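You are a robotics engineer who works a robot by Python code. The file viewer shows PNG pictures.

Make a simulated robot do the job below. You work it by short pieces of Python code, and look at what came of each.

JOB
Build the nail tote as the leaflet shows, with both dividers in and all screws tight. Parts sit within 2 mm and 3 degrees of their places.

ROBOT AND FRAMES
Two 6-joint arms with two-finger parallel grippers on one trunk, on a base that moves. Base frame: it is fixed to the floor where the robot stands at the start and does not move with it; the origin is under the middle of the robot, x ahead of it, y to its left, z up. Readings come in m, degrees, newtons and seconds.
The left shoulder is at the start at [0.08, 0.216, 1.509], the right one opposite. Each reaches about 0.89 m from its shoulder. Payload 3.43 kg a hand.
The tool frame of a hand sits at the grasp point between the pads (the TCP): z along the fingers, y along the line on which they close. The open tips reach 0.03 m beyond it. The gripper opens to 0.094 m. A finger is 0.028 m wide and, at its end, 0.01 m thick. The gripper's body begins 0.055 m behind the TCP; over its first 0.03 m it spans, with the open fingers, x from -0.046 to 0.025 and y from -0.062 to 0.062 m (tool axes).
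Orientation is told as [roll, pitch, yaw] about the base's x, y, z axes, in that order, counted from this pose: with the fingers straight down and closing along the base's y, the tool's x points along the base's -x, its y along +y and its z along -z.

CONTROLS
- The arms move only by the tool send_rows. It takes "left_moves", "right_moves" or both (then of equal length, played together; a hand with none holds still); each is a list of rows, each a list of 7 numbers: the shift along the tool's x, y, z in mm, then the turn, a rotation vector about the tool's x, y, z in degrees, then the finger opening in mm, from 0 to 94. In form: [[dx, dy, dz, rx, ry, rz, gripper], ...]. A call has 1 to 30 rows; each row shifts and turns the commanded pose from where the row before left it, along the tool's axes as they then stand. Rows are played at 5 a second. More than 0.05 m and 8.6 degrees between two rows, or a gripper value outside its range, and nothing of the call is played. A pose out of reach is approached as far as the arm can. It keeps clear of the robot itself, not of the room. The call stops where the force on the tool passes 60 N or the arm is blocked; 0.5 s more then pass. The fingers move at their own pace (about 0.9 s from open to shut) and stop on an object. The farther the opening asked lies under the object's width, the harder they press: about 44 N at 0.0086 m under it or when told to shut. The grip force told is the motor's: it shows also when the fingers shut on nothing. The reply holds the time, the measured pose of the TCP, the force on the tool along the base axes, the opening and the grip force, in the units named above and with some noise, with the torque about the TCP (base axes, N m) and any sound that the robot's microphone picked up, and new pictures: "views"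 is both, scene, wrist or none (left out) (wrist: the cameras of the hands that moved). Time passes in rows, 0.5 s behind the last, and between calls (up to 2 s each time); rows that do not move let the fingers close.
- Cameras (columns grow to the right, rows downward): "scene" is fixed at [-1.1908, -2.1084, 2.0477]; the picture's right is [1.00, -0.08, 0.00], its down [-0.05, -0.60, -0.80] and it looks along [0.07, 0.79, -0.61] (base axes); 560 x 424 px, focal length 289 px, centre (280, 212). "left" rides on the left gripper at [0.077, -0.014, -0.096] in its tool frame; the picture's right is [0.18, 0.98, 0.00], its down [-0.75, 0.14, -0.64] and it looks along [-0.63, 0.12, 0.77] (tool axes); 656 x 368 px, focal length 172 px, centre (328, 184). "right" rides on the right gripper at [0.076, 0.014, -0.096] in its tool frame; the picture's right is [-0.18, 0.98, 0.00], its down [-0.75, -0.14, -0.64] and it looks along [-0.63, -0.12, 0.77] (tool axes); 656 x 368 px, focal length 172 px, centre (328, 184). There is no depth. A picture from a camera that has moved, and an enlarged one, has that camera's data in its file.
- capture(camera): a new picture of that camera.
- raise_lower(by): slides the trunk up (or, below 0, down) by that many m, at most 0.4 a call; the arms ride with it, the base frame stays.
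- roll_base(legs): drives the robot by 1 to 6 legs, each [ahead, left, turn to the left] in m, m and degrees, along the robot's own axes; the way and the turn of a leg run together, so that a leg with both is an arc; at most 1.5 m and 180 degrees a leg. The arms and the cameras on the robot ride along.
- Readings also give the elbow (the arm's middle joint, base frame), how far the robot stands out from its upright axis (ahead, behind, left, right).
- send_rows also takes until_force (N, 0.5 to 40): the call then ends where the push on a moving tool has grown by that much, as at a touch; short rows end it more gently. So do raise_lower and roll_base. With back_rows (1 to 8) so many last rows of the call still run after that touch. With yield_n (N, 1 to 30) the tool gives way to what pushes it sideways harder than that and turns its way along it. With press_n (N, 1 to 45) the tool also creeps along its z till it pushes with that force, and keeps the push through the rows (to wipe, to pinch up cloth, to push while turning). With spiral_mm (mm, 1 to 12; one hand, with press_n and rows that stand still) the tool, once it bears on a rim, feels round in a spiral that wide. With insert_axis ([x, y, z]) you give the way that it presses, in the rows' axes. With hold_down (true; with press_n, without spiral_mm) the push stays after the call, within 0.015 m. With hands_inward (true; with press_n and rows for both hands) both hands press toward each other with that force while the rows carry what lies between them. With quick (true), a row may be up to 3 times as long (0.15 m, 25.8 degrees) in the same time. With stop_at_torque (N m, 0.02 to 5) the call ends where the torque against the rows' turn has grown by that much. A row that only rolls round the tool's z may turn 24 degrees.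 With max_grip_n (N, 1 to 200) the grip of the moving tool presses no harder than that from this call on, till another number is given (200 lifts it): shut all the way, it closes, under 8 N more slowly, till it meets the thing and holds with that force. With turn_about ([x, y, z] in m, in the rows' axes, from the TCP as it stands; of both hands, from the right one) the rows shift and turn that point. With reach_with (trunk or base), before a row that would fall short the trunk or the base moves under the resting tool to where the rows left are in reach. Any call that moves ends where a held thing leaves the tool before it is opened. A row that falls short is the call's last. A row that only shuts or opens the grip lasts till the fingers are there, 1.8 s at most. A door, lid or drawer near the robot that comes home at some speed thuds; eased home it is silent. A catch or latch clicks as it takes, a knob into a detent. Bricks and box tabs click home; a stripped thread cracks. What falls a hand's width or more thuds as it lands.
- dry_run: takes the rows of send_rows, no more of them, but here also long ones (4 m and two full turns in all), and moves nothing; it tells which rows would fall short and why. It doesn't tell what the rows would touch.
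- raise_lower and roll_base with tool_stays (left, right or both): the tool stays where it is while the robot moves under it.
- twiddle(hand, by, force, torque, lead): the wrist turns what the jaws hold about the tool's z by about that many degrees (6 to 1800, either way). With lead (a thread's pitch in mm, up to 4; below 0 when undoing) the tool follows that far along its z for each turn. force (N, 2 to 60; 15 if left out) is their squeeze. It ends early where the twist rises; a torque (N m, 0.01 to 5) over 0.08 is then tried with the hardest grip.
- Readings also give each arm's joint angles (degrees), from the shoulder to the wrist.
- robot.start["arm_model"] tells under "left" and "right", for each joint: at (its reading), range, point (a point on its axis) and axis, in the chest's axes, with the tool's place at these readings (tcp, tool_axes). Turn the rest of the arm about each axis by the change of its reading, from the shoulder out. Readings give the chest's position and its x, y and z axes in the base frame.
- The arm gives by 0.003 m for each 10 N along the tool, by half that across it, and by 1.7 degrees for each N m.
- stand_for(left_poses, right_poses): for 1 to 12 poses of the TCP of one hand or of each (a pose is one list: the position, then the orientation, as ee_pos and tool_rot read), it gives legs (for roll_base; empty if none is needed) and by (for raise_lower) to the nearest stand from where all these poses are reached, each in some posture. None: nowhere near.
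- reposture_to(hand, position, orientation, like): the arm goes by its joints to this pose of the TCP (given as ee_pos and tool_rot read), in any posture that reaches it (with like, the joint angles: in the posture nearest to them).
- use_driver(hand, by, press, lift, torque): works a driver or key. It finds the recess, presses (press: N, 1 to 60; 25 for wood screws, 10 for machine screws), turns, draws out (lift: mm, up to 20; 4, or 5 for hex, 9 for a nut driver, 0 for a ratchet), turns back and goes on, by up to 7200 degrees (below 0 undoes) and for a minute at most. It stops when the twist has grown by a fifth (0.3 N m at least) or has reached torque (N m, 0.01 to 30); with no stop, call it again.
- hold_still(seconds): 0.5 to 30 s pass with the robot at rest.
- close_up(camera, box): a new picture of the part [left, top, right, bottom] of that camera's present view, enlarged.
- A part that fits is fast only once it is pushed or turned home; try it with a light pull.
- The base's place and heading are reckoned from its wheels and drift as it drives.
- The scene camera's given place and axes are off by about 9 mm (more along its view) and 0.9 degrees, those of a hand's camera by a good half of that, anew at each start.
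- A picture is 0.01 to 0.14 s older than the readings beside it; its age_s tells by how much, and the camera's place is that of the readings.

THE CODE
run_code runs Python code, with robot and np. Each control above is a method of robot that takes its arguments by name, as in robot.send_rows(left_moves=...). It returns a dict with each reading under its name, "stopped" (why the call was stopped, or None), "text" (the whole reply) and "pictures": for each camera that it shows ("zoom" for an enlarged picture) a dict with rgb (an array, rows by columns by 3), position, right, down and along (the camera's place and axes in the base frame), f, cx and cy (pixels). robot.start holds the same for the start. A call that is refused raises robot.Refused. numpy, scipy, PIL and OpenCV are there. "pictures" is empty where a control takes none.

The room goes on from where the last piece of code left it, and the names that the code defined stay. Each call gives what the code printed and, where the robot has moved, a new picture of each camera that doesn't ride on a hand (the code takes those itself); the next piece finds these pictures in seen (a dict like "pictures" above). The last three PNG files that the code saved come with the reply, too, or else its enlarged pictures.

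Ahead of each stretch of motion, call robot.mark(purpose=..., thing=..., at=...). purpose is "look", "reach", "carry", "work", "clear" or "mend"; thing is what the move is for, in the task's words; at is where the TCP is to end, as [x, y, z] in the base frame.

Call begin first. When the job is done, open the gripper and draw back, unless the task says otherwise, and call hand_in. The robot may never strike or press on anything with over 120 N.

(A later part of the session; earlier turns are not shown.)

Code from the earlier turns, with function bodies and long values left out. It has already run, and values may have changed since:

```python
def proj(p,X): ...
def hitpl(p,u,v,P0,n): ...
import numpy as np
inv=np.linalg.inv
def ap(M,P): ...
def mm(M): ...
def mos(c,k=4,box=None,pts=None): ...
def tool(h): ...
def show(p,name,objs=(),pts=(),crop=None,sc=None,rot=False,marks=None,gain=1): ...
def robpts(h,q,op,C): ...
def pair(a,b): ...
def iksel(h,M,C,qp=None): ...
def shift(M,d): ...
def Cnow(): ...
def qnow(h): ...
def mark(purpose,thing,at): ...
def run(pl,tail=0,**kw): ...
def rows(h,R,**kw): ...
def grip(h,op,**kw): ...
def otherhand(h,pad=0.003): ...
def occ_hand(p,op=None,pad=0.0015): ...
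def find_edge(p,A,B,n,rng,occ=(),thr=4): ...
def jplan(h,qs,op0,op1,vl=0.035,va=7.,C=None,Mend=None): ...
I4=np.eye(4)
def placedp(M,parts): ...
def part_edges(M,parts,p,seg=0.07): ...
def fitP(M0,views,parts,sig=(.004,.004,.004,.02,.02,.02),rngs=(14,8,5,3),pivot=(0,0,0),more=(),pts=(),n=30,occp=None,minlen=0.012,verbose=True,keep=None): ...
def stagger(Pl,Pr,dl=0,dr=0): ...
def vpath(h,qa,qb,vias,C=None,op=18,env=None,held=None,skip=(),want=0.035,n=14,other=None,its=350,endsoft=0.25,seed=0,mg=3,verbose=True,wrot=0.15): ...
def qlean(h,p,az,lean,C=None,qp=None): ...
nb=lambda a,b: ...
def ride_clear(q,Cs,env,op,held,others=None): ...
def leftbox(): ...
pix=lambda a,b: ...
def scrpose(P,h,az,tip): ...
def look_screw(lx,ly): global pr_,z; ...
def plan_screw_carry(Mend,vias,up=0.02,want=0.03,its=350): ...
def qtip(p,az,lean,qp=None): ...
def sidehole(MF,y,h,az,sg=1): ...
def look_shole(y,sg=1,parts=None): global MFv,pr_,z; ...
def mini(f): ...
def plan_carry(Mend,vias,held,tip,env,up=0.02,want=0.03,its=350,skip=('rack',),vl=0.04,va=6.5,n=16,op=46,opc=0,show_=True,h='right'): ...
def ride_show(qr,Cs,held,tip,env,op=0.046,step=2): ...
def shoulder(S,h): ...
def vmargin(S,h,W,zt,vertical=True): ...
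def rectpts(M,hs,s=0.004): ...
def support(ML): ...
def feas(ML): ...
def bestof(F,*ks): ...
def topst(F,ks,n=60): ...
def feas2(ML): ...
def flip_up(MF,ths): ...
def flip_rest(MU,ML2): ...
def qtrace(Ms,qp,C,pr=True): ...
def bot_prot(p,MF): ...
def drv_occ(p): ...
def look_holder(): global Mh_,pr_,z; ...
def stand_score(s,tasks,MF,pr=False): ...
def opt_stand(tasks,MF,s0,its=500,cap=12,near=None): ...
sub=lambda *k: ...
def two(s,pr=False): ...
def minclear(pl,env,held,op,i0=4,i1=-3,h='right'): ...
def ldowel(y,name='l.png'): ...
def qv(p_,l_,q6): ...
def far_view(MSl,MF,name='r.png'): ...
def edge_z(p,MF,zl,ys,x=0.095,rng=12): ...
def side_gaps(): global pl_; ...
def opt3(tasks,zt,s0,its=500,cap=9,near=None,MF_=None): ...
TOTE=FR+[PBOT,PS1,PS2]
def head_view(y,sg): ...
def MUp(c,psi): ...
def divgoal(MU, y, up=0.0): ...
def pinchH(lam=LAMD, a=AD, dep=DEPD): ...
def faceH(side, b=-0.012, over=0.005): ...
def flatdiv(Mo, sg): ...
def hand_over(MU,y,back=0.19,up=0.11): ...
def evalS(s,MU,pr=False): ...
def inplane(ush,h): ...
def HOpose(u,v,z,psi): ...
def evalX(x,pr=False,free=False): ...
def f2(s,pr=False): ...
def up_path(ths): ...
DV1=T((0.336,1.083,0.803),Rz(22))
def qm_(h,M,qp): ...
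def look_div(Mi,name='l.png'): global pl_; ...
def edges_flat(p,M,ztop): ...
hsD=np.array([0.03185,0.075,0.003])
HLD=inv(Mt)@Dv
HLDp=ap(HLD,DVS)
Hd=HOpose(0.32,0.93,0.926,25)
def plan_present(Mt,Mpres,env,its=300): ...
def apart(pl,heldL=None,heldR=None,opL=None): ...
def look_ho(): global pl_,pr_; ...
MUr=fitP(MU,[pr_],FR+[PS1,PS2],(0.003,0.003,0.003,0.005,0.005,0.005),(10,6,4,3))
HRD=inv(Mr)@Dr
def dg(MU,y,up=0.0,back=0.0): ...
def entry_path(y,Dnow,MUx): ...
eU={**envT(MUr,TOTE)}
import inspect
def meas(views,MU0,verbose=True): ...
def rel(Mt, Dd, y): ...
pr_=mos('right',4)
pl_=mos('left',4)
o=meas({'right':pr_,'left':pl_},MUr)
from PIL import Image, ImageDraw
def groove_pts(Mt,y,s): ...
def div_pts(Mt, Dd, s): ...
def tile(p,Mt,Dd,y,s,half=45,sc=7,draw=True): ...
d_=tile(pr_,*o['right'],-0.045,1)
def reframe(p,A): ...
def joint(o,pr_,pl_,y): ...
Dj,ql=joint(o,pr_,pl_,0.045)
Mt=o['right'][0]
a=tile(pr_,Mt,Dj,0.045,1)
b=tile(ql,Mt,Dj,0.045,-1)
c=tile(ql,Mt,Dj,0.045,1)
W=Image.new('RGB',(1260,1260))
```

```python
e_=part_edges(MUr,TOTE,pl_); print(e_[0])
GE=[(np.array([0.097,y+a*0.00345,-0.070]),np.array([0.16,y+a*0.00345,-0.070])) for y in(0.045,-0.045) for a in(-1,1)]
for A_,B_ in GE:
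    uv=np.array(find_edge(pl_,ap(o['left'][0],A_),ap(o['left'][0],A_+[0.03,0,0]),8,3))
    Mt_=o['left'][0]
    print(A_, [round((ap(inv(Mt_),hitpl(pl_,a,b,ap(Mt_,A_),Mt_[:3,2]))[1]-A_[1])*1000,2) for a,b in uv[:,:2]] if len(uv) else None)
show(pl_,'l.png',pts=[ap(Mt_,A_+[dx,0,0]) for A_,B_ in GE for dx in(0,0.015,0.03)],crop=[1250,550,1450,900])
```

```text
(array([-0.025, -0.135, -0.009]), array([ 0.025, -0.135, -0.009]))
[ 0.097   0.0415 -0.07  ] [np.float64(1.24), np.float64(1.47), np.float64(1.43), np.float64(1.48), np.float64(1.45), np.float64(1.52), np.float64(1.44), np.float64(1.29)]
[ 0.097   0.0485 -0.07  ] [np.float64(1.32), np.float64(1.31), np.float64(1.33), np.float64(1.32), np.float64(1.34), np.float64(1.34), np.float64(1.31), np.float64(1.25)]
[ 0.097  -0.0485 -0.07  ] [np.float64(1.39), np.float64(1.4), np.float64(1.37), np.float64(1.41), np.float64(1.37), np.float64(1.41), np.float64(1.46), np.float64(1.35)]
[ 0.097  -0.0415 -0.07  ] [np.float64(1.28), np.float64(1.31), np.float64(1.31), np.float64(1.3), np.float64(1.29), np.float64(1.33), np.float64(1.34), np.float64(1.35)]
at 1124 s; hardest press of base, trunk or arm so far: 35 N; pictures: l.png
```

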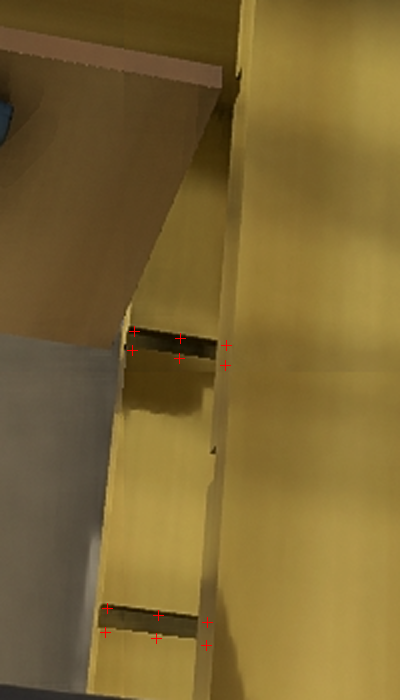

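```python
GE=[(np.array([0.097+d0,y+a*0.00345,-0.070]),np.array([0.112+d0,y+a*0.00345,-0.070])) for y in(0.045,-0.045) for a in(-1,1) for d0 in (0,0.015)]
def fit2(pr_,pl_,MU0,y,verbose=False):
    D0=pr_['WO']@pr_['toolO']@HRD
    pr_['occ']=occ_hand(pr_)+otherhand('left'); pl_['occ']=occ_hand(pl_)+otherhand('right')
    oc=TOTE+[(inv(MU0)@D0,hsD)]
    Mr_=fitP(MU0,[pr_],TOTE,sig=(0.002,0.003,0.003,0.01,0.004,0.004),rngs=(10,6,4,3),occp=oc,verbose=verbose)
    Ml_=fitP(MU0,[pl_],TOTE,sig=(0.002,0.003,0.003,0.01,0.004,0.004),rngs=(8,6,4,3),occp=oc,more=GE,verbose=True)
    A=Mr_@inv(Ml_); ql=reframe(pl_,A); ql['occ']=[(A@M,hs) for M,hs in pl_['occ']]
    Dj=fitP(D0,[pr_,ql],[(I4,hsD)],sig=(0.002,0.002,0.002,0.01,0.01,0.01),rngs=(8,6,4,3,3),minlen=0.004,occp=[(I4,hsD)]+[(inv(D0)@M,hs) for M,hs in placedp(Mr_,TOTE)])
    print('rel',rel(Mr_,Dj,y))
    for s in(1,-1): print(' end',s,np.round(np.mean([(ap(inv(Mr_),X)-[0.095,y,s*0.075])*1000 for X in div_pts(Mr_,Dj,s)],0),2))
    a=tile(pr_,Mr_,Dj,y,1); b=tile(ql,Mr_,Dj,y,-1); c=tile(ql,Mr_,Dj,y,1)
    W=Image.new('RGB',(1260,1260)); W.paste(a,(0,0)); W.paste(b,(630,0)); W.paste(c,(630,630)); W.save('t.png')
    return Mr_,Dj,ql
Mt,Dj,ql=fit2(pr_,pl_,MUr,0.045)
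show(ql,'l.png',objs=[(Dj,hsD)]+placedp(Mt,TOTE),pts=[ap(Mt,A_) for A_,B_ in GE],crop=[1000,300,1700,950])
```

```text
fit n 501 median px 0.17 inliers 0.85
  delta [ 0.09 -0.02  0.24 -0.07 -0.08  0.02] sd [0.02 0.07 0.09 0.06 0.02 0.01] 
fit n 206 median px 0.17 inliers 0.91
  delta [-1.75  1.6  -0.02  0.32  0.15 -0.09] sd [0.03 0.04 0.04 0.03 0.04 0.03] 
rel [-77.94  -1.11   1.33   0.23   0.17  -0.01]
 end 1 [-4.21 -1.41  1.24]
 end -1 [-4.66 -0.82  1.24]
at 1124 s; hardest press of base, trunk or arm so far: 35 N; pictures: t.png, l.png
```

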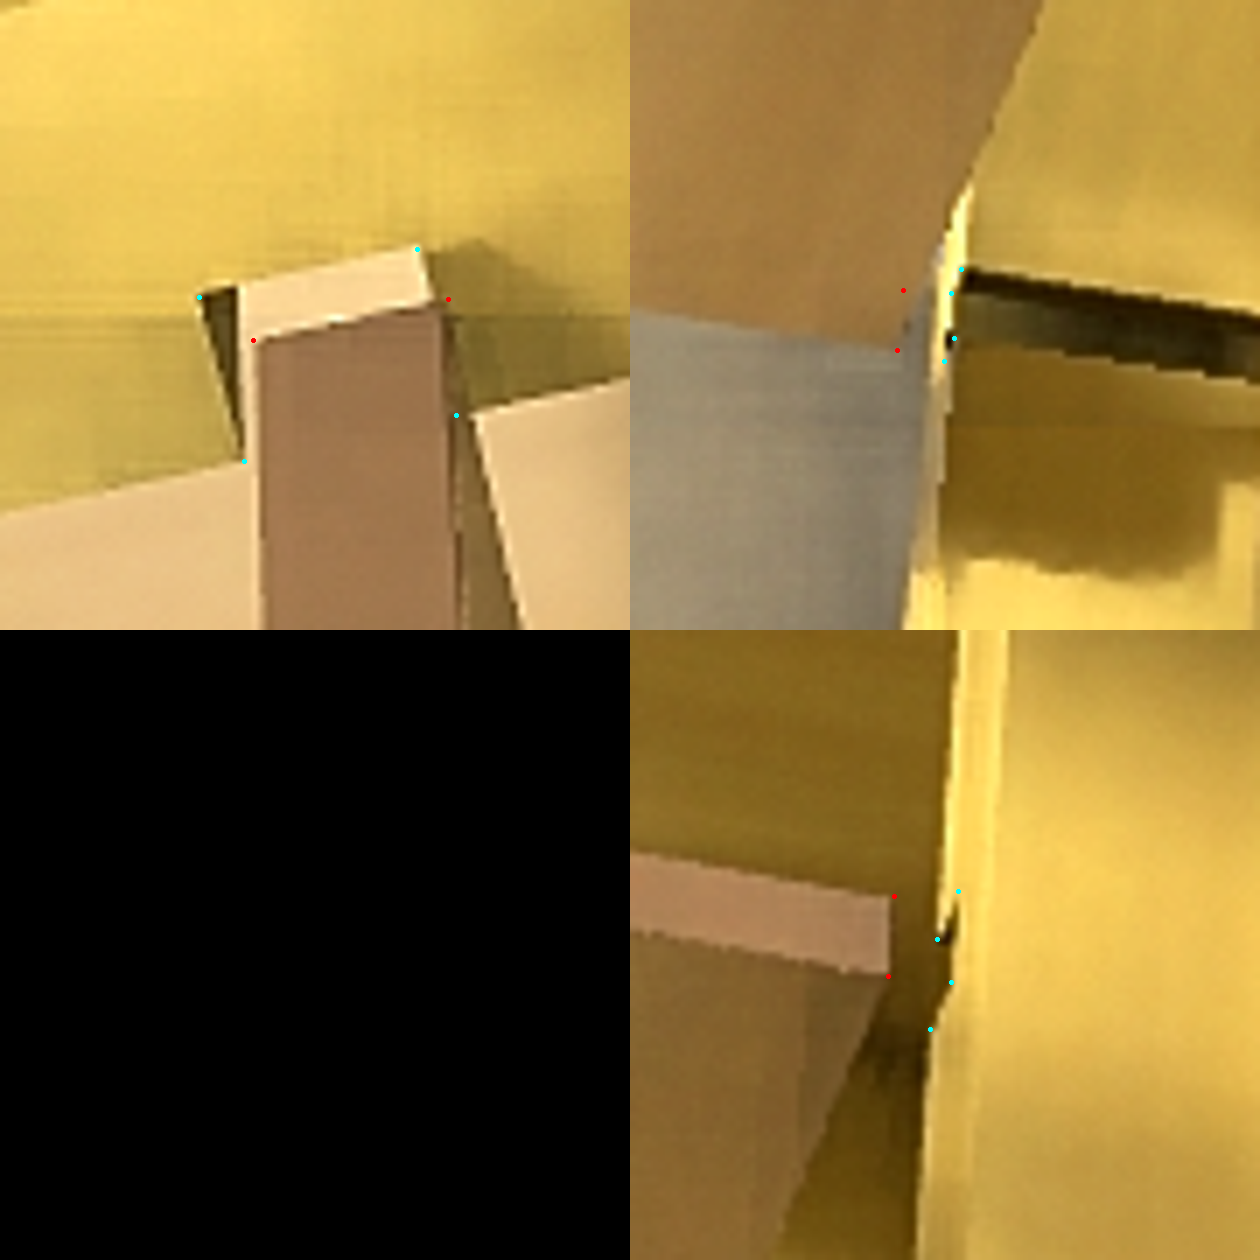

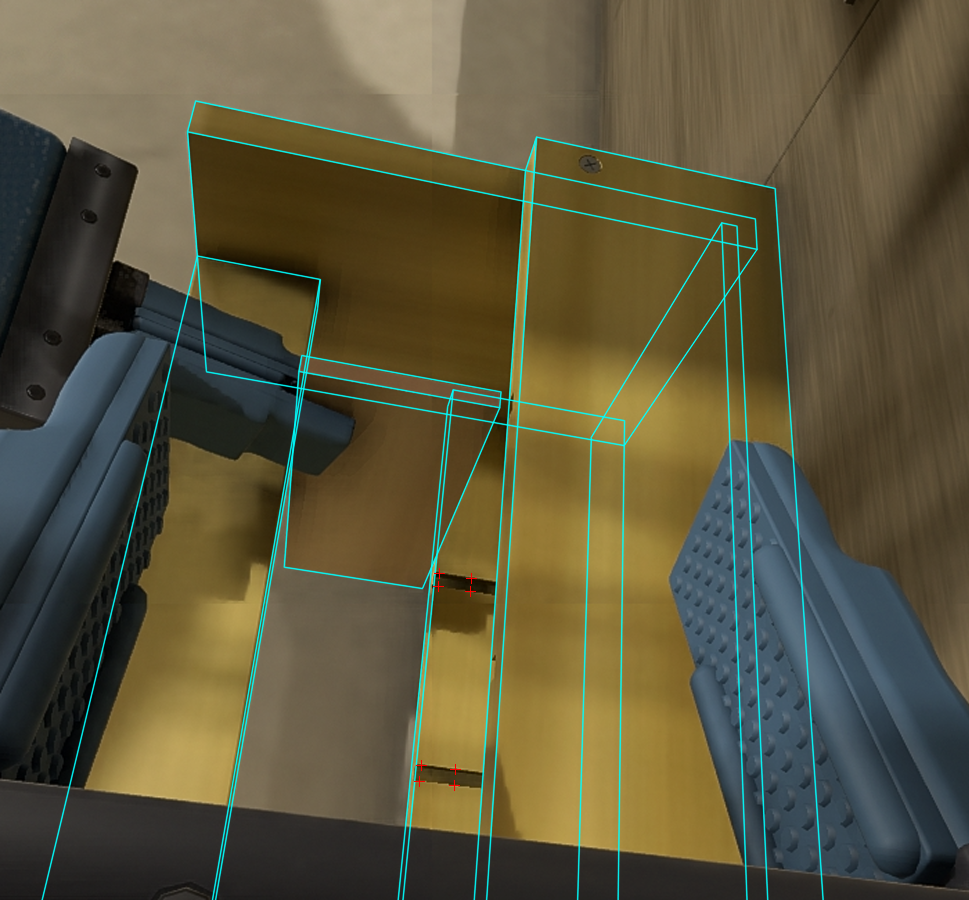

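```python
def trow(h,MF,dmm,ddeg,op):
    M=tool(h); A=M[:3,:3].T@MF[:3,:3]
    return list(A@np.array(dmm,float))+list(A@np.array(ddeg,float))+[op]
R=[trow('right',Mt,[0.8,1.28,-1.2],[-0.15,0,0],0),trow('right',Mt,[1.7,0,0],[0,0,0],0)]
r=rows('right',R,until_force=3)
pr_=mos('right',4); pl_=mos('left',4)
Mt,Dj,ql=fit2(pr_,pl_,MUr,0.045)
```

```text
t 1124.3 stopped: None | chest z 1.4229
   right tcp [450.4 869.1 969.4] F [-0.7 -1.1 -0.3] Tq [ 0.01 -0.    0.  ] w 4.7 g 44.8 q [-28.  26.  79. -12. -89.  35.]
fit n 487 median px 0.16 inliers 0.86
  delta [ 0.04  0.01  0.29 -0.06 -0.09  0.02] sd [0.02 0.07 0.09 0.06 0.02 0.01] 
fit n 202 median px 0.15 inliers 0.91
  delta [-1.81  1.63 -0.    0.31  0.14 -0.11] sd [0.03 0.05 0.04 0.03 0.04 0.03] 
rel [-76.6    0.08   0.45   0.23   0.23  -0.03]
 end 1 [-2.79 -0.23  0.32]
 end -1 [-3.4   0.36  0.32]
at 1124 s; hardest press of base, trunk or arm so far: 35 N; pictures: scene, t.png
```

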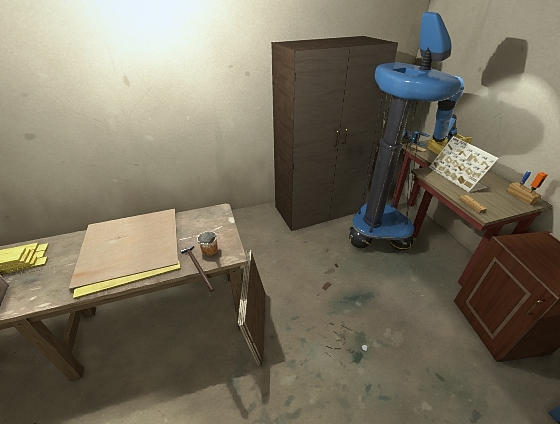

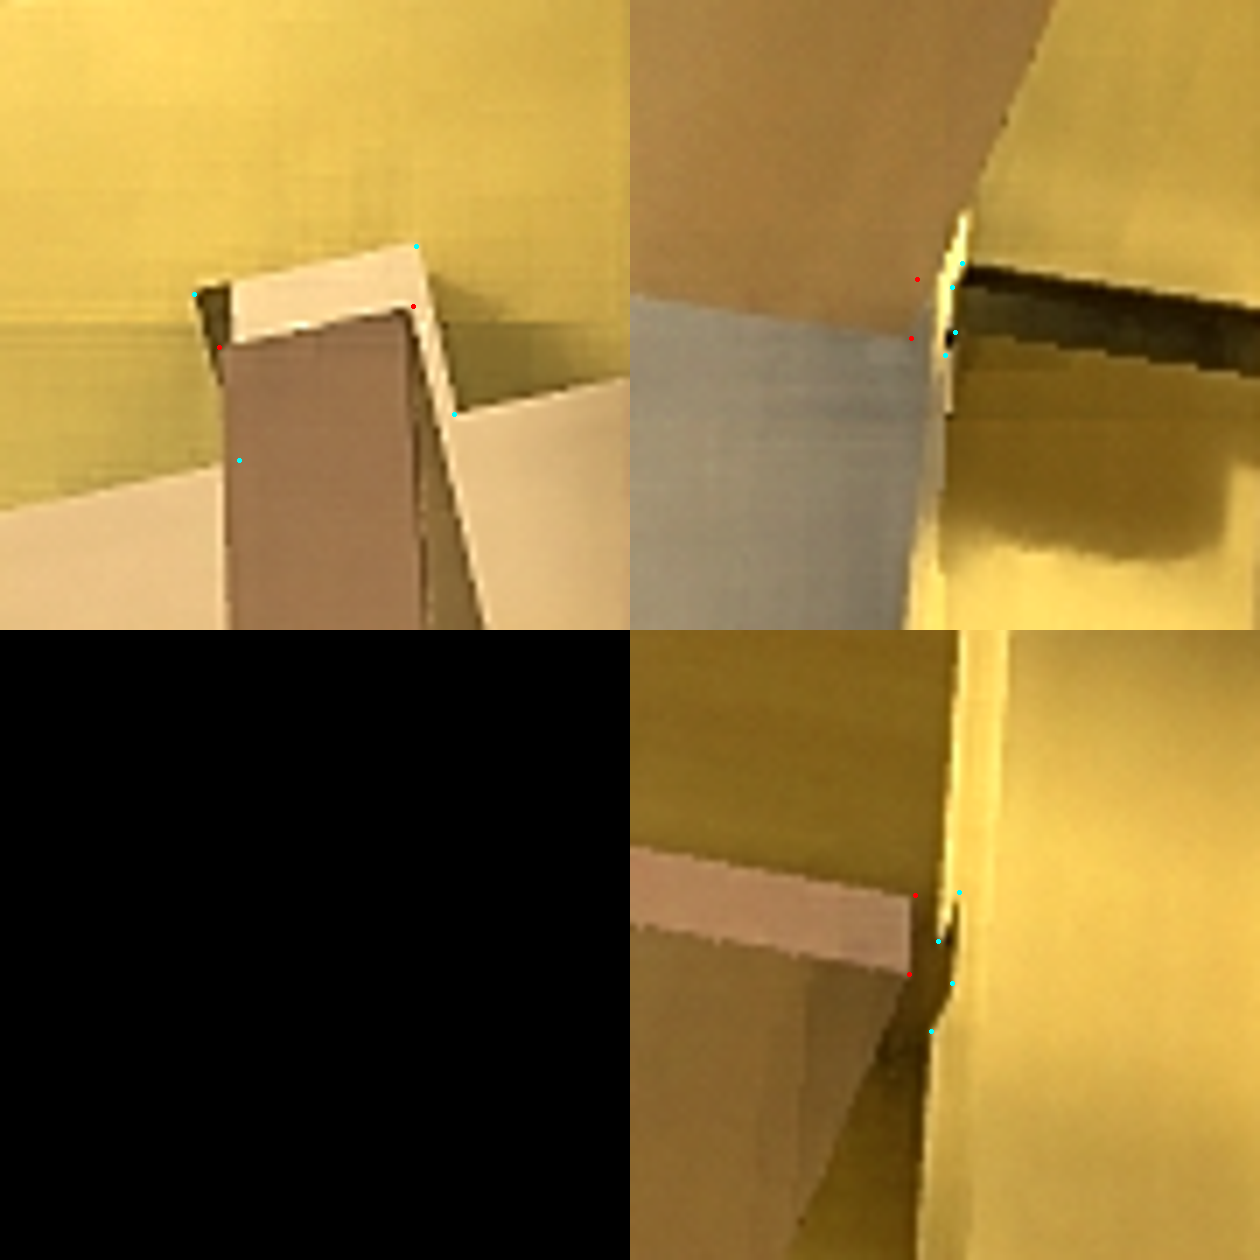

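```python
mark('carry','first divider',(dg(Mt,0.045,0,0)@inv(HRD))[:3,3])
R=[trow('right',Mt,[1.0,0.05,-0.25],[-0.1,0,0],0)]+[trow('right',Mt,[1.3,0,0],[0,0,0],0)]*5+[trow('right',Mt,[2.5,0,0],[0,0,0],0)]*2
r=rows('right',R,until_force=3)
pr_=mos('right',4); pl_=mos('left',4)
Mt,Dj,ql=fit2(pr_,pl_,MUr,0.045)
```

```text
t 1126.7 stopped: None | chest z 1.4229
   right tcp [452.4 866.6 956. ] F [-0.2  0.3  0.1] Tq [0.01 0.01 0.01] w 4.7 g 43.5 q [-28.  26.  78. -12. -87.  35.]
fit n 445 median px 0.16 inliers 0.86
  delta [-0.01  0.07  0.26 -0.07 -0.1   0.01] sd [0.02 0.1  0.09 0.07 0.02 0.02] 
fit n 191 median px 0.17 inliers 0.94
  delta [-1.81  1.61  0.    0.3   0.12 -0.12] sd [0.03 0.07 0.04 0.03 0.04 0.03] 
rel [-63.55   0.71   0.36   0.18   0.24  -0.09]
 end 1 [10.26  0.43  0.23]
 end -1 [9.64 0.89 0.23]
at 1127 s; hardest press of base, trunk or arm so far: 35 N; pictures: scene, t.png
```

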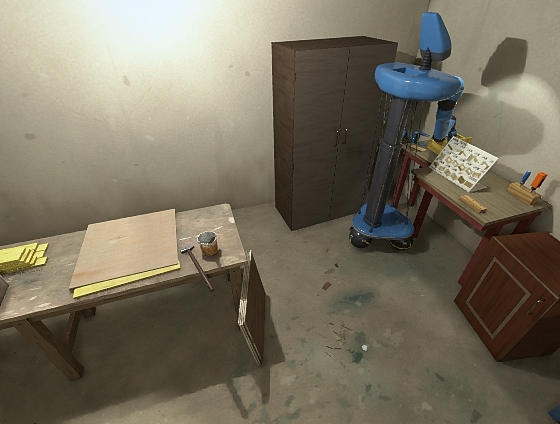

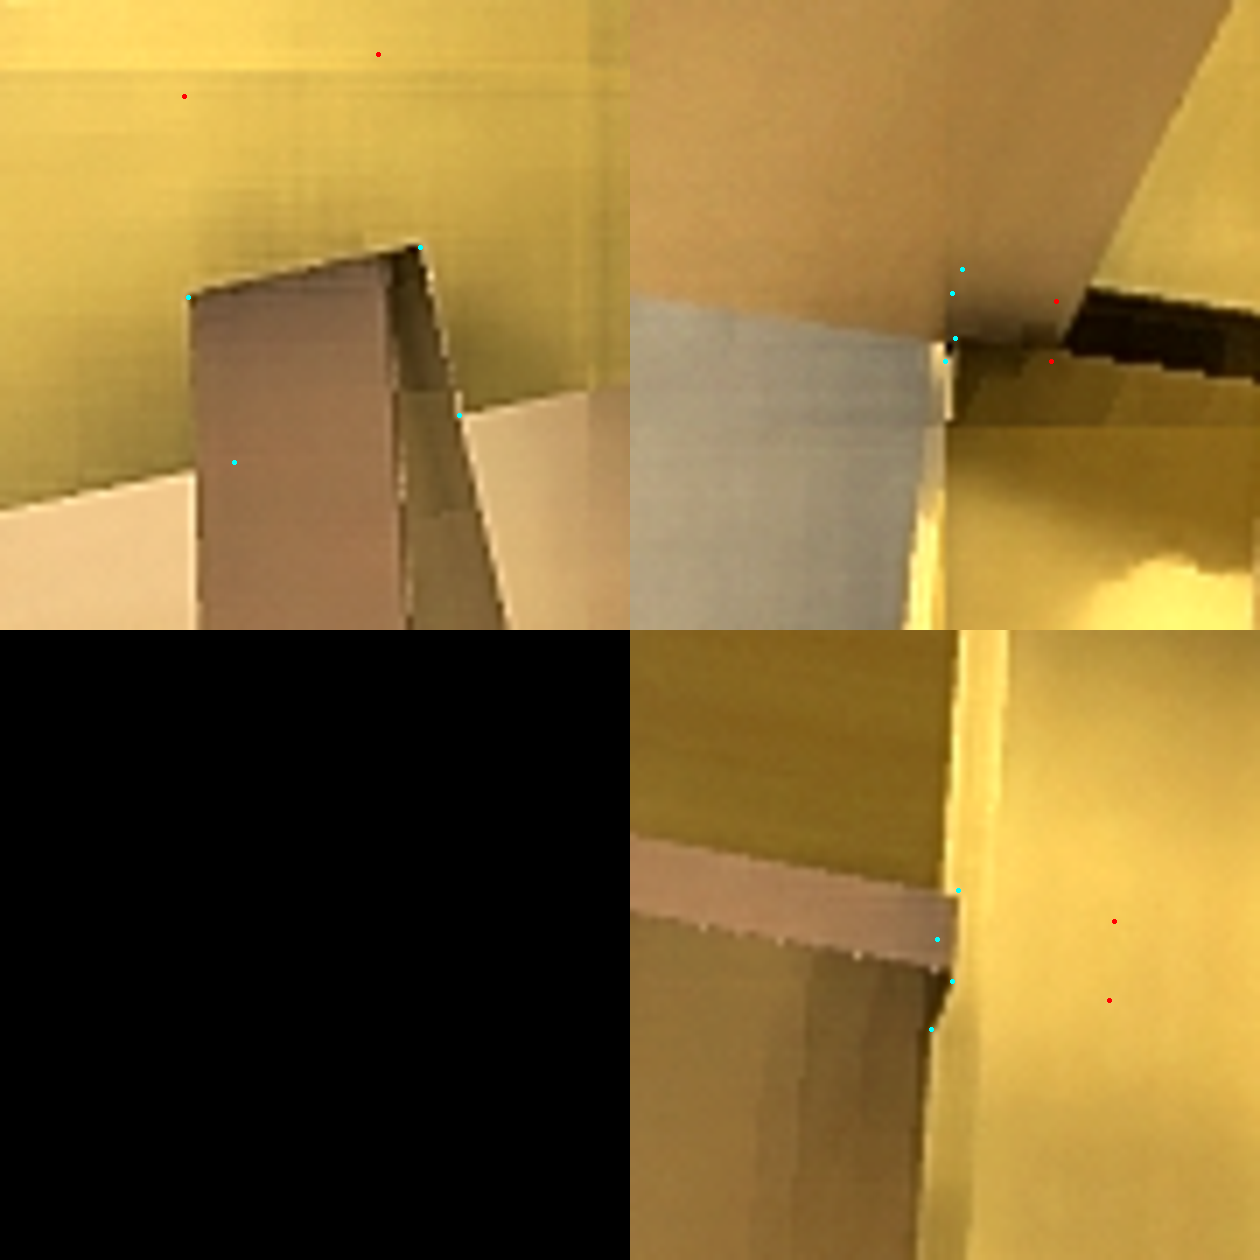

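```python
R=[trow('right',Mt,[5,-0.5,-0.1],[0,0,0],0)]+[trow('right',Mt,[5,0,0],[0,0,0],0)]*11+[trow('right',Mt,[1.5,0,0],[0,0,0],0)]*5
r=rows('right',R,until_force=5)
pr_=mos('right',4); pl_=mos('left',4)
print(r['text'][-300:])
Mt,Dj,ql=fit2(pr_,pl_,MUr,0.045)
show(pr_,'r.png',crop=[750,0,2400,1100]); show(pl_,'l.png',crop=[1000,300,1700,950])
```

```text
t 1130.8 stopped: stopped in row 17 (right hand): the force on the tool changed by as much as was asked; the commanded pose now lies on the row's line, as far along as the tool got | chest z 1.4228
   right tcp [452.5 868.9 892.6] F [ 0.5 -1.1  1. ] Tq [-0.04  0.06  0.01] w 4.7 g 43.9 q [-28.  26.  66. -12. -75.  38.]
   > stopped in row 17 (right hand): the force on the tool changed by as much as was asked; the commanded pose now lies on the row's line, as far along as the tool got
est axes: [[0.9484, 0.317, 0.0], [-0.317, 0.9484, 0.0], [0.0, 0.0, 1.0]]
hardest press of base, trunk or arm so far: 35 N
stops so far: 1
stopped in row 17 (right hand): the force on the tool changed by as much as was asked; the commanded pose now lies on the row's line, as far along as the tool got
fit n 369 median px 0.16 inliers 0.93
  delta [-0.1   0.42  0.59 -0.38 -0.1  -0.08] sd [0.03 0.15 0.11 0.09 0.02 0.02] 
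fit n 41 median px 0.07 inliers 0.95
  delta [-1.41  0.01 -0.62  0.11 -0.12 -0.27] sd [0.66 2.   1.86 0.54 0.49 0.23] 
rel [ 1.1   0.27 -2.21  0.02  0.35 -0.25]
 end 1 [75.05  0.11 -2.41]
 end -1 [74.15  0.16 -2.4 ]
at 1131 s; hardest press of base, trunk or arm so far: 35 N; pictures: scene, t.png, r.png, l.png
```

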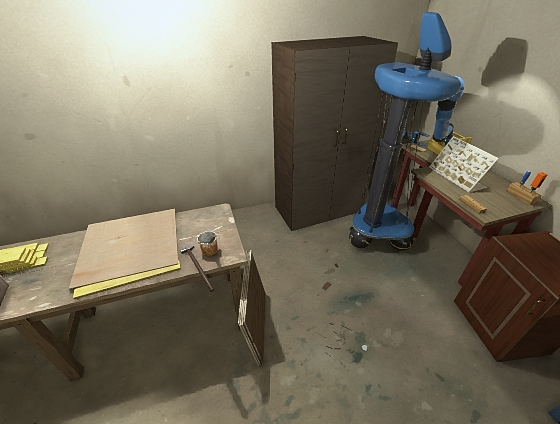

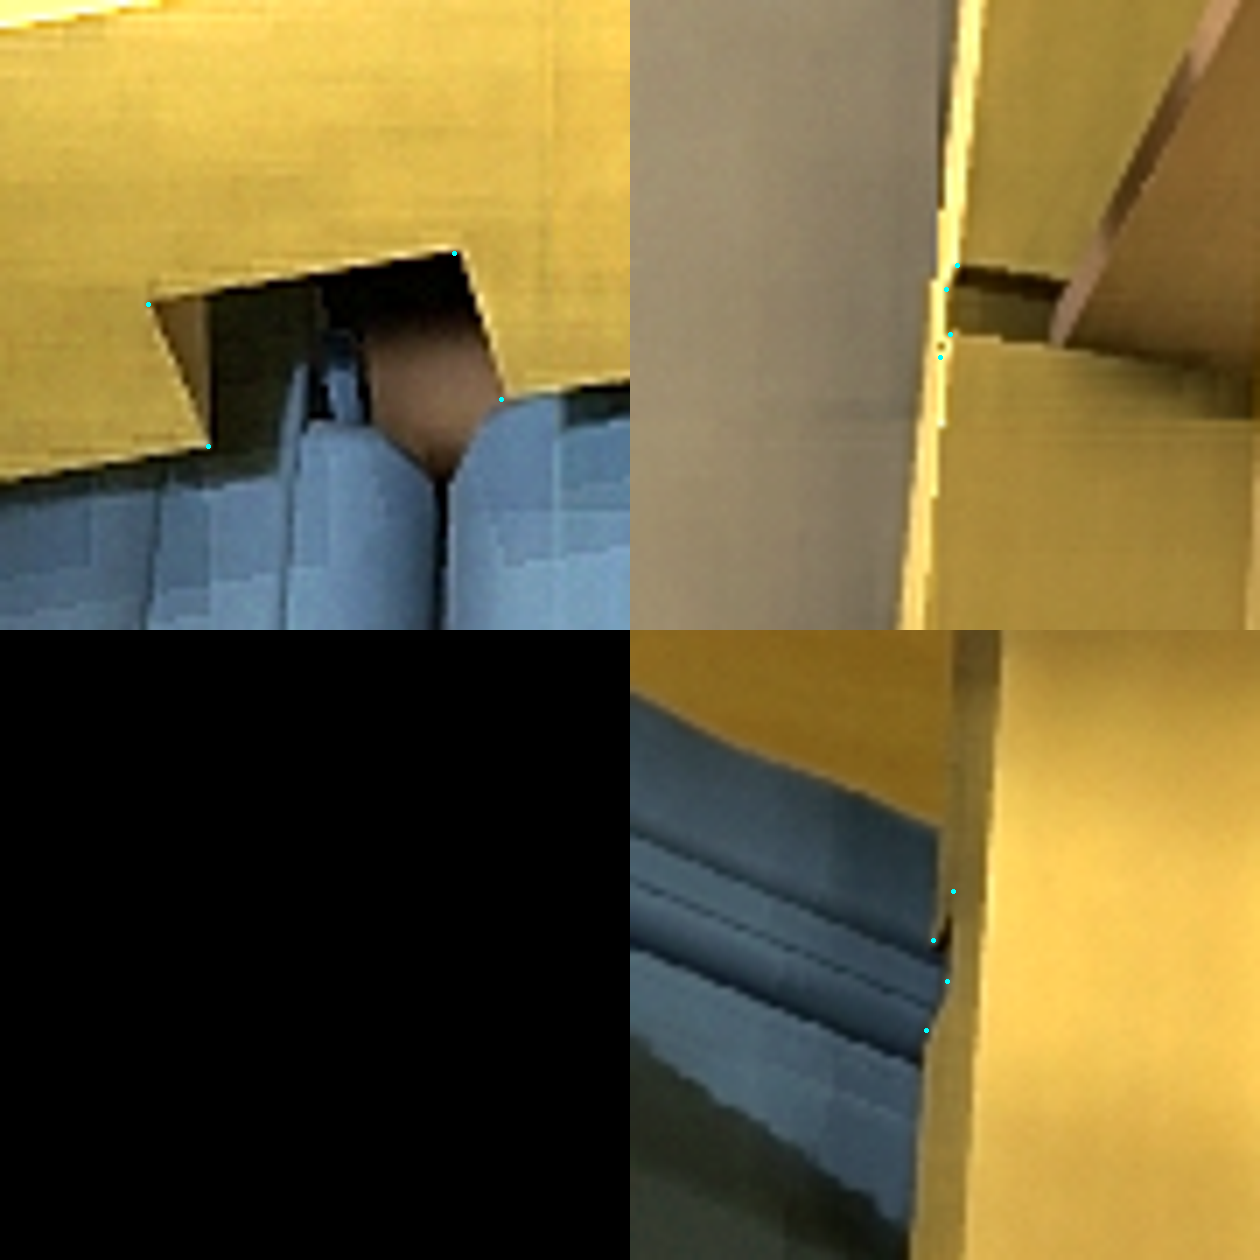

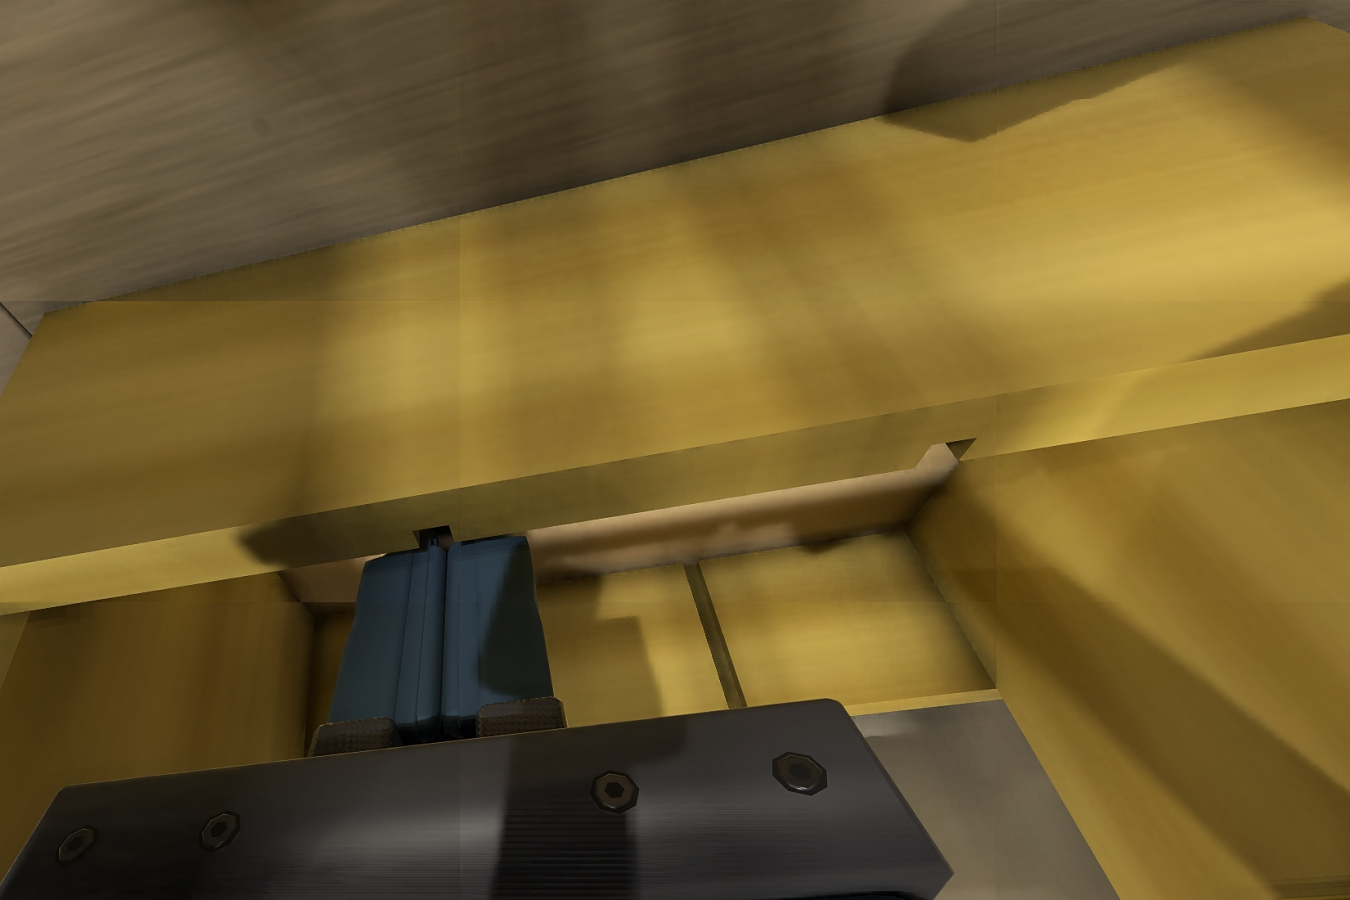

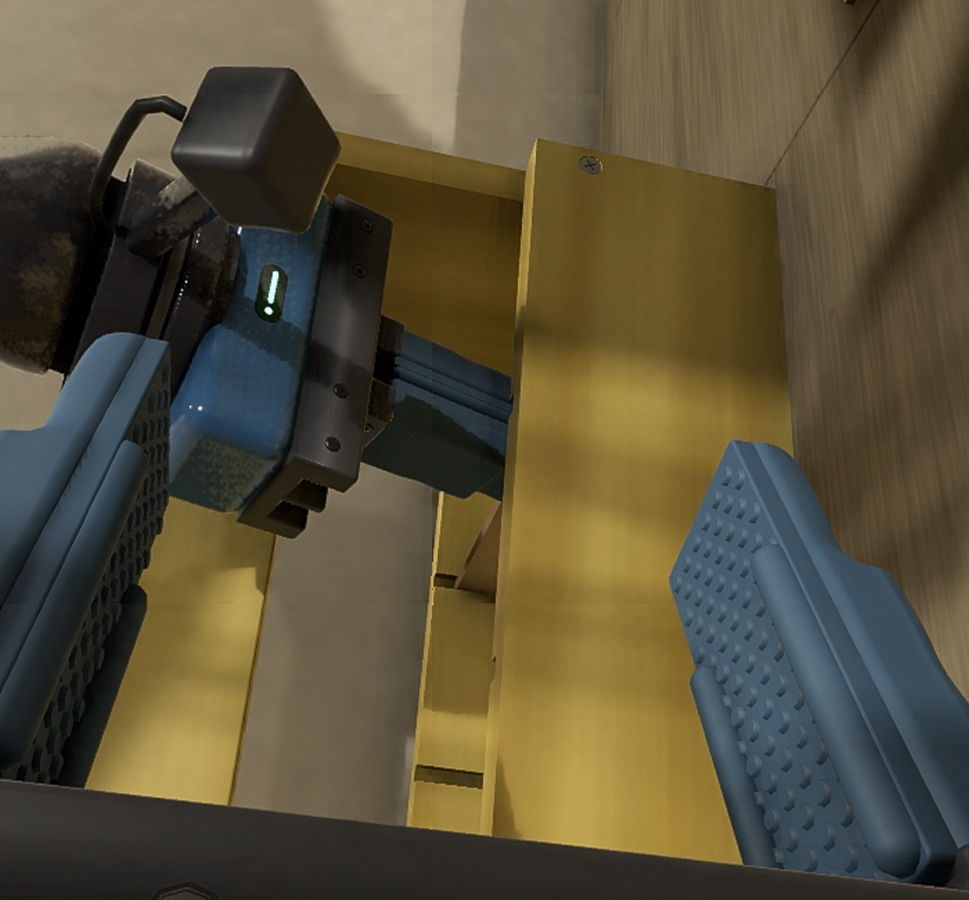

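```python
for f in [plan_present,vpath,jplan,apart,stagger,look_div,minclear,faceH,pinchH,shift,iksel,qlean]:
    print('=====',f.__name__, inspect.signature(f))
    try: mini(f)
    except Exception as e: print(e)
```

```text
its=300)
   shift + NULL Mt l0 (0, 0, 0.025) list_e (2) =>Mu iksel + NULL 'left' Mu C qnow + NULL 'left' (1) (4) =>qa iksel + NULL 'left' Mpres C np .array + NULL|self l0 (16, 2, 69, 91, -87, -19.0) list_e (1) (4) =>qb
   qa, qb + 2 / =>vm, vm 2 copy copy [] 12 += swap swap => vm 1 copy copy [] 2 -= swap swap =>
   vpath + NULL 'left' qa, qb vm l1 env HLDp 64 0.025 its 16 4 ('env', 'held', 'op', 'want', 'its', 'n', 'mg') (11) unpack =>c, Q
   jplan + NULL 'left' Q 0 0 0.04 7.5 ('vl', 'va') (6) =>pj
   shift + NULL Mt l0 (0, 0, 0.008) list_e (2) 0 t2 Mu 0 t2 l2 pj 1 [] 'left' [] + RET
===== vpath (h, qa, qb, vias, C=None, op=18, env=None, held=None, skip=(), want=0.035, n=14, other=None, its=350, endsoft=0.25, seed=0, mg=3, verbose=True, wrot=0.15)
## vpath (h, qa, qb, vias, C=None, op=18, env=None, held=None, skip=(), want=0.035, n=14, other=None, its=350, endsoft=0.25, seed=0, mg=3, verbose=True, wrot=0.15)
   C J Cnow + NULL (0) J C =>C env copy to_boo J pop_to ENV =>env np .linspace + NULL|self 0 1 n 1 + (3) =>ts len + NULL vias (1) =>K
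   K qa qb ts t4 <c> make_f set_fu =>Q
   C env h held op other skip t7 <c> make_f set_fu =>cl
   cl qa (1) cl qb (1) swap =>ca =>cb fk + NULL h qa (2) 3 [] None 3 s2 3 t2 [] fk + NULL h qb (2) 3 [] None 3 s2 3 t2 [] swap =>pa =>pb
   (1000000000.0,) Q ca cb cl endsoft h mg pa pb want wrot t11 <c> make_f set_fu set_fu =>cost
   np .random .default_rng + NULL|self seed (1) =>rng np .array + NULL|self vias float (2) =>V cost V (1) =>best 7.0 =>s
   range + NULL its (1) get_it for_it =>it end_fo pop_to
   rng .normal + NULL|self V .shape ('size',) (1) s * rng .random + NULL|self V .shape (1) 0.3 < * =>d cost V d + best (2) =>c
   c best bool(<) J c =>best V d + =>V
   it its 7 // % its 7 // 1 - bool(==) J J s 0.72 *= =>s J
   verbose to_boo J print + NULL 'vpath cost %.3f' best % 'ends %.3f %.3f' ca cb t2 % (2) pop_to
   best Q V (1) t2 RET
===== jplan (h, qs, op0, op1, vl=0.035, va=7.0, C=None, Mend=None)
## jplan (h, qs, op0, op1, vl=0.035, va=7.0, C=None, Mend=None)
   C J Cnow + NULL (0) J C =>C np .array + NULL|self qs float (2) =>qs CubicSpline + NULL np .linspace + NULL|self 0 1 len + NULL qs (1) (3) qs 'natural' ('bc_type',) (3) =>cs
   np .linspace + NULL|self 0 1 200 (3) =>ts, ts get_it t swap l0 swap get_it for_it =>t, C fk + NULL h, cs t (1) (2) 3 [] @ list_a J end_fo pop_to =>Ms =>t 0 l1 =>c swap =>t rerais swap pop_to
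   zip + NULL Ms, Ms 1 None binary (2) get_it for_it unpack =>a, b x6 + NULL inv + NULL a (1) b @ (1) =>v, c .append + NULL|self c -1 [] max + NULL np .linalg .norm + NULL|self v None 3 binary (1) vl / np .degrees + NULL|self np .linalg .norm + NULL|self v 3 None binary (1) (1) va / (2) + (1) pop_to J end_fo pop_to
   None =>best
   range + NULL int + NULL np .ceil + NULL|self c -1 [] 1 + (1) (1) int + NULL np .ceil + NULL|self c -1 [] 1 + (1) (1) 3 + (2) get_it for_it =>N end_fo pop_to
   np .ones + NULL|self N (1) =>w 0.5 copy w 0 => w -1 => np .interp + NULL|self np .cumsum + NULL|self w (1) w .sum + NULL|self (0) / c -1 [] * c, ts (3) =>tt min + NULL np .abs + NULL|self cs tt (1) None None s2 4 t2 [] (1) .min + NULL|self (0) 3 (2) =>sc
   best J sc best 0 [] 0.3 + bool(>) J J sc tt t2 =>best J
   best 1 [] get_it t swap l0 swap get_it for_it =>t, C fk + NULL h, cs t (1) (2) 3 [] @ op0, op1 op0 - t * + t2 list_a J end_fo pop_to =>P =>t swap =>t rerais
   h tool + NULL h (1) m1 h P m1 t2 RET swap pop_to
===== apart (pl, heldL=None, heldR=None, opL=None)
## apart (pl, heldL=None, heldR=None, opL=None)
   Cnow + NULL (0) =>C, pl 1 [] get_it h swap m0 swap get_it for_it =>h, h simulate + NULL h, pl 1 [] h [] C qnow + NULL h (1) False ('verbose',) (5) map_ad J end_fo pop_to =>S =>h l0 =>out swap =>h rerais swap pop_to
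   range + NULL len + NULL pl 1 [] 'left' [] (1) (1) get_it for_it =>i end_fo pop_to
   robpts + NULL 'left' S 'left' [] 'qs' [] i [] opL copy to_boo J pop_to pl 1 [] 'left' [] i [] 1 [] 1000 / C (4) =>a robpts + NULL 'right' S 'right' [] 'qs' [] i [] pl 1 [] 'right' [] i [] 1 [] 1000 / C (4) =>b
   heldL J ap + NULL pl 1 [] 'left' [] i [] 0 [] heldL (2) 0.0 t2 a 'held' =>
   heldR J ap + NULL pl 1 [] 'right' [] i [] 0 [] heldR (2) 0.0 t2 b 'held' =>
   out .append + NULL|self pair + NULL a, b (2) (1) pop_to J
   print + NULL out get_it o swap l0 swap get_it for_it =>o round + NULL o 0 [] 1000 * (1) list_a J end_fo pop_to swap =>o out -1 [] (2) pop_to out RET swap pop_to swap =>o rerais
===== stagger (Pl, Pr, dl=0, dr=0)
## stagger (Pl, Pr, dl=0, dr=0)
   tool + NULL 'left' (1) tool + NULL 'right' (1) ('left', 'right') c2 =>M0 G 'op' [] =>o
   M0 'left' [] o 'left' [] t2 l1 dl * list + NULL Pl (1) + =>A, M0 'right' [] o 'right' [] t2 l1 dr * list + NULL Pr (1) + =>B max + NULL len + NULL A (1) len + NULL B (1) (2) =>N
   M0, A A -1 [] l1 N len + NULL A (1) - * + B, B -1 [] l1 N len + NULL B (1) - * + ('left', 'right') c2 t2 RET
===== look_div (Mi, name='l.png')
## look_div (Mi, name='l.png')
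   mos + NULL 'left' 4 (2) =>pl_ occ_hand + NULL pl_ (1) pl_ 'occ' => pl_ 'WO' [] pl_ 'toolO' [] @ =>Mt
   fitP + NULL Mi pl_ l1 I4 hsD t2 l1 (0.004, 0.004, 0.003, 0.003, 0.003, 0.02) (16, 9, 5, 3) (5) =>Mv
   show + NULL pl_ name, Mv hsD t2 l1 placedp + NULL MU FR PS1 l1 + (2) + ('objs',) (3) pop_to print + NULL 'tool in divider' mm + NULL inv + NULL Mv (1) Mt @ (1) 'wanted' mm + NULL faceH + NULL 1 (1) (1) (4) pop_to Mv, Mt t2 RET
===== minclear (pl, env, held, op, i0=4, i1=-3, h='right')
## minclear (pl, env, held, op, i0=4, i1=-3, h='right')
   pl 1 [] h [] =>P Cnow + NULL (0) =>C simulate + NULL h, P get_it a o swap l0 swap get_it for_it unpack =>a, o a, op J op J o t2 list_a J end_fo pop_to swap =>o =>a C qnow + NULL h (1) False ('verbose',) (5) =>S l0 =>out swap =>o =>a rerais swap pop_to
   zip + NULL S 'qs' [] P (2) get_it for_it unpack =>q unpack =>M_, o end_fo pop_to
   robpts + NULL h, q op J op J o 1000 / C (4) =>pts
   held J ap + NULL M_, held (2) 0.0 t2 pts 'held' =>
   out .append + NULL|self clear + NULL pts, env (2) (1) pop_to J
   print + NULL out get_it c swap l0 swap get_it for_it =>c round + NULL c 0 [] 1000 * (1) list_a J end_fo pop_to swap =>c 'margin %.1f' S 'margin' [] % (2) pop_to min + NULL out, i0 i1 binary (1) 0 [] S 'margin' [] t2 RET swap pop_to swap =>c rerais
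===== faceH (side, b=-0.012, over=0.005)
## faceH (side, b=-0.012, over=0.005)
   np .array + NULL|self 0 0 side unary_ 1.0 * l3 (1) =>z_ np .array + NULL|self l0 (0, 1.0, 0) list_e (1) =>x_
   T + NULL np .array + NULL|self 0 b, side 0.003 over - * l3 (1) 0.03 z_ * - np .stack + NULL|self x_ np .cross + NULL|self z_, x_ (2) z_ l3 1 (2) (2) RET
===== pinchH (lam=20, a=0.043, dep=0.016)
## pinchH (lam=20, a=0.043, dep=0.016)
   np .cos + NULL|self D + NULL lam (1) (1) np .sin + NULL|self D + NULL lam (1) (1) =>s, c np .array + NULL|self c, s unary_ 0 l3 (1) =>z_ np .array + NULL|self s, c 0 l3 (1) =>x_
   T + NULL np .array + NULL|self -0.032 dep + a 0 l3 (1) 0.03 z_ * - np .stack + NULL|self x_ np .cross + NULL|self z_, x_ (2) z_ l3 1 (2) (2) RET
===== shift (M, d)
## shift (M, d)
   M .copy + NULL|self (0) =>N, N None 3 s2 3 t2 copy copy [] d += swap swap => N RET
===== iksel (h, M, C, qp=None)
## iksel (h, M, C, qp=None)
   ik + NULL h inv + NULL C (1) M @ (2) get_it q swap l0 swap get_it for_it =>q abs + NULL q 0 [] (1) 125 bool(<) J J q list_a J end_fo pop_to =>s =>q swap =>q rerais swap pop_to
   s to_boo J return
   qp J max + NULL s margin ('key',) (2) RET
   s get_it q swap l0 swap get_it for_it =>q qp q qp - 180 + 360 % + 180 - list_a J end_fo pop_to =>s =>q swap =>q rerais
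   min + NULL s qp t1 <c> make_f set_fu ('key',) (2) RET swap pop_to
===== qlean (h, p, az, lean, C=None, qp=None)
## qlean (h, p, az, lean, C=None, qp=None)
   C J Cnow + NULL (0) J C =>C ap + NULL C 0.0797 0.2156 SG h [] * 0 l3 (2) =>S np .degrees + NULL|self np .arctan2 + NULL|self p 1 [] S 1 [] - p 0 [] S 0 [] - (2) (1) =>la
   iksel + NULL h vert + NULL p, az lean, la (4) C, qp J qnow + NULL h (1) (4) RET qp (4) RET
at 1131 s; hardest press of base, trunk or arm so far: 35 N; pictures: none, as the robot has not moved
```

```python
C=Cnow()
print(mm(DV1) if 'mm' in globals() else DV1); print([ (e[0] if isinstance(e,tuple) and isinstance(e[0],str) else type(e)) for e in eU] if not isinstance(eU,dict) else list(eU.keys()))
Mh=shift(DV1@faceH(1),[0,0,0.03])
qa=qnow('left'); qb=iksel('left',Mh,C,np.array([1,12,78,0,-90,-75.]))
print(qa,qb)
vm=(qa+qb)/2; vm[2]+=8
c,Q=vpath('left',qa,qb,[vm],env=eU,op=82,want=0.03,its=300,n=16,mg=4)
PL=jplan('left',Q,82,82,vl=0.04,va=7.5)[1]['left']
print(len(PL)); 
for M_,o_ in PL: print(np.round(M_[:3,3]*1000))
minclear(({'left':tool('left')},{'left':PL}),eU,None,82,i0=0,h='left')
```

```text
[ 336. 1083.  803.    0.    0.   22.]
['wall', 'b1', 'b2', 'leaf', 'holder', 'blue', 'rack', 'cab', 'ward', 'foot', 'drv', 't0', 't1', 't2', 't3', 't4', 't5', 'easel', 'div1']
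[ 24.6   2.9  68.5  88.4 -95.1 -18.4] [  1.6931  11.8702  82.9954   0.     -94.8656 -75.5447]
vpath cost 0.445 ends 0.059 0.026
19
[ 298. 1003.  927.]
[ 299. 1001.  926.]
[ 299. 1001.  925.]
[ 300. 1002.  924.]
[ 302. 1005.  923.]
[ 303. 1008.  922.]
[ 305. 1013.  920.]
[ 307. 1018.  918.]
[ 310. 1024.  916.]
[ 312. 1031.  912.]
[ 315. 1037.  907.]
[ 319. 1043.  901.]
[ 322. 1049.  894.]
[ 325. 1054.  887.]
[ 328. 1059.  880.]
[ 332. 1063.  873.]
[ 335. 1067.  867.]
[ 339. 1070.  863.]
[ 340. 1072.  861.]
[62, 66, 66, 65, 62, 58, 56, 55, 54, 54, 52, 49, 45, 41, 36, 32, 29, 27, 26] margin 19.3
at 1131 s; hardest press of base, trunk or arm so far: 35 N; pictures: none, as the robot has not moved
```

```python
M0=tool('right'); Mw=shift(Hd@pinchH(),[0,0,0.036]); print(mm(Mw), mm(M0))
out=MUr[:3,2]
w1=shift(M0,[0,0,0.006]+out*0.001); w2=shift(M0,[0,0,0.022]+out*0.004); w3=shift(M0,[0,0,0.045]+out*0.012)
def lerp(A,B,s):
    from scipy.spatial.transform import Rotation as Ro, Slerp
    M=np.eye(4); M[:3,:3]=Slerp([0,1],Ro.from_matrix([A[:3,:3],B[:3,:3]]))(s).as_matrix(); M[:3,3]=A[:3,3]*(1-s)+B[:3,3]*s; return M
from scipy.interpolate import CubicSpline
w4=shift(M0,[0,0,0.07]+out*0.03)
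PR=[(w1,26),(w2,26),(w3,26),(w4,26)]
for s,dz in ((0.2,0.008),(0.42,0.011),(0.64,0.009),(0.83,0.005),(0.95,0.001),(1,0)):
    PR.append((shift(lerp(w4,Mw,s),[0,0,dz]),26))
minclear(({'right':M0},{'right':PR}),eU,None,26,i0=0)
pl=stagger(PL,PR,0,0)
_=apart(pl)
# presenting path against the waiting right hand
Mt0=DV1@faceH(1)
Pp=plan_present(Mt0,Hd@inv(HLD),eU)
Sq=iksel('right',Mw,C,np.array([-43,7,107,-8,-96,22.])); print(Sq)
b=robpts('right',Sq,0.026,C)
qq=iksel('left',Mt0,C,qb); res=[]
for M_,o_ in Pp:
    qq=iksel('left',M_,C,qq); a=robpts('left',qq,0.064,C); a['held']=(ap(M_,HLDp),0.0); res.append(pair(a,b))
print([(round(x[0]*1000),)+tuple(x[1:]) for x in res])
```

```text
[ 271.73  907.49 1006.19  -34.71  156.56    6.12] [452.47 868.9  892.63   3.67 159.76  -0.54]
[6, 9, 16, 32, 54, 78, 85, 93, 100, 103] margin 9.8
[65, 60, 62, 76, 74, 62, 48, 51, 53, 61, 70, 69, 68, 70, 74, 73, 62, 51, 46] (0.0461, ('fore', 'body'))
vpath cost 0.475 ends 0.020 0.033
[ -43.4748    8.7001  111.6455   -8.2779 -101.8754   21.3013]
[(50, ('fore', 'body')), (47, ('fore', 'body')), (51, ('fore', 'body')), (59, ('fore', 'body')), (68, ('fore', 'body')), (64, ('body', 'fing')), (62, ('body', 'fing')), (63, ('body', 'fing')), (60, ('fing', 'fing')), (50, ('fing', 'fing')), (42, ('fing', 'fing')), (35, ('fing', 'fing')), (29, ('fing', 'fing')), (25, ('fing', 'fing')), (20, ('fing', 'fing')), (18, ('fing', 'fing')), (18, ('fing', 'fing')), (21, ('fing', 'fing')), (21, ('held', 'fing')), (19, ('held', 'fing'))]
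at 1131 s; hardest press of base, trunk or arm so far: 35 N; pictures: none, as the robot has not moved
```

```python
mark('clear','first divider',Mw[:3,3])
r=grip('right',26)
mark('reach','second divider',Mh[:3,3])
pl=stagger(PL,PR,0,0)
r=run(pl,tail=1)
Mv,Mtl=look_div(DV1)
pr_=mos('right',4); show(pr_,'r.png')
```

```text
t 1131.7 stopped: None | chest z 1.4229
   right tcp [452.6 869.1 892.2] F [-0.7 -0.   0.1] Tq [-0.   -0.01 -0.01] w 25.8 g 0.0 q [-28.  26.  66. -12. -75.  38.]
t 1136.1 stopped: None | chest z 1.4229
   left tcp [ 341.4 1072.2  862.4] F [ 0.8 -0.8 -0.5] Tq [0.03 0.01 0.02] w 81.8 g 0.1 q [  1.  12.  83.  -0. -95. -75.]
   right tcp [ 271.4  905.4 1004.9] F [ 0.8  0.  -0.7] Tq [0.   0.02 0.  ] w 25.8 g 0.1 q [ -43.    8.  112.   -8. -102.   21.]
fit n 124 median px 0.06 inliers 1.00
  delta [-2.72  1.42  1.32 -0.02 -0.03 -3.05] sd [0.01 0.01 0.05 0.05 0.11 0.02] 
tool in divider [   4.39  -13.27   58.09 -123.56 -130.57    0.07] wanted [  0.   -12.    28.   127.28 127.28   0.  ]
at 1136 s; hardest press of base, trunk or arm so far: 35 N; pictures: scene, l.png, r.png
```

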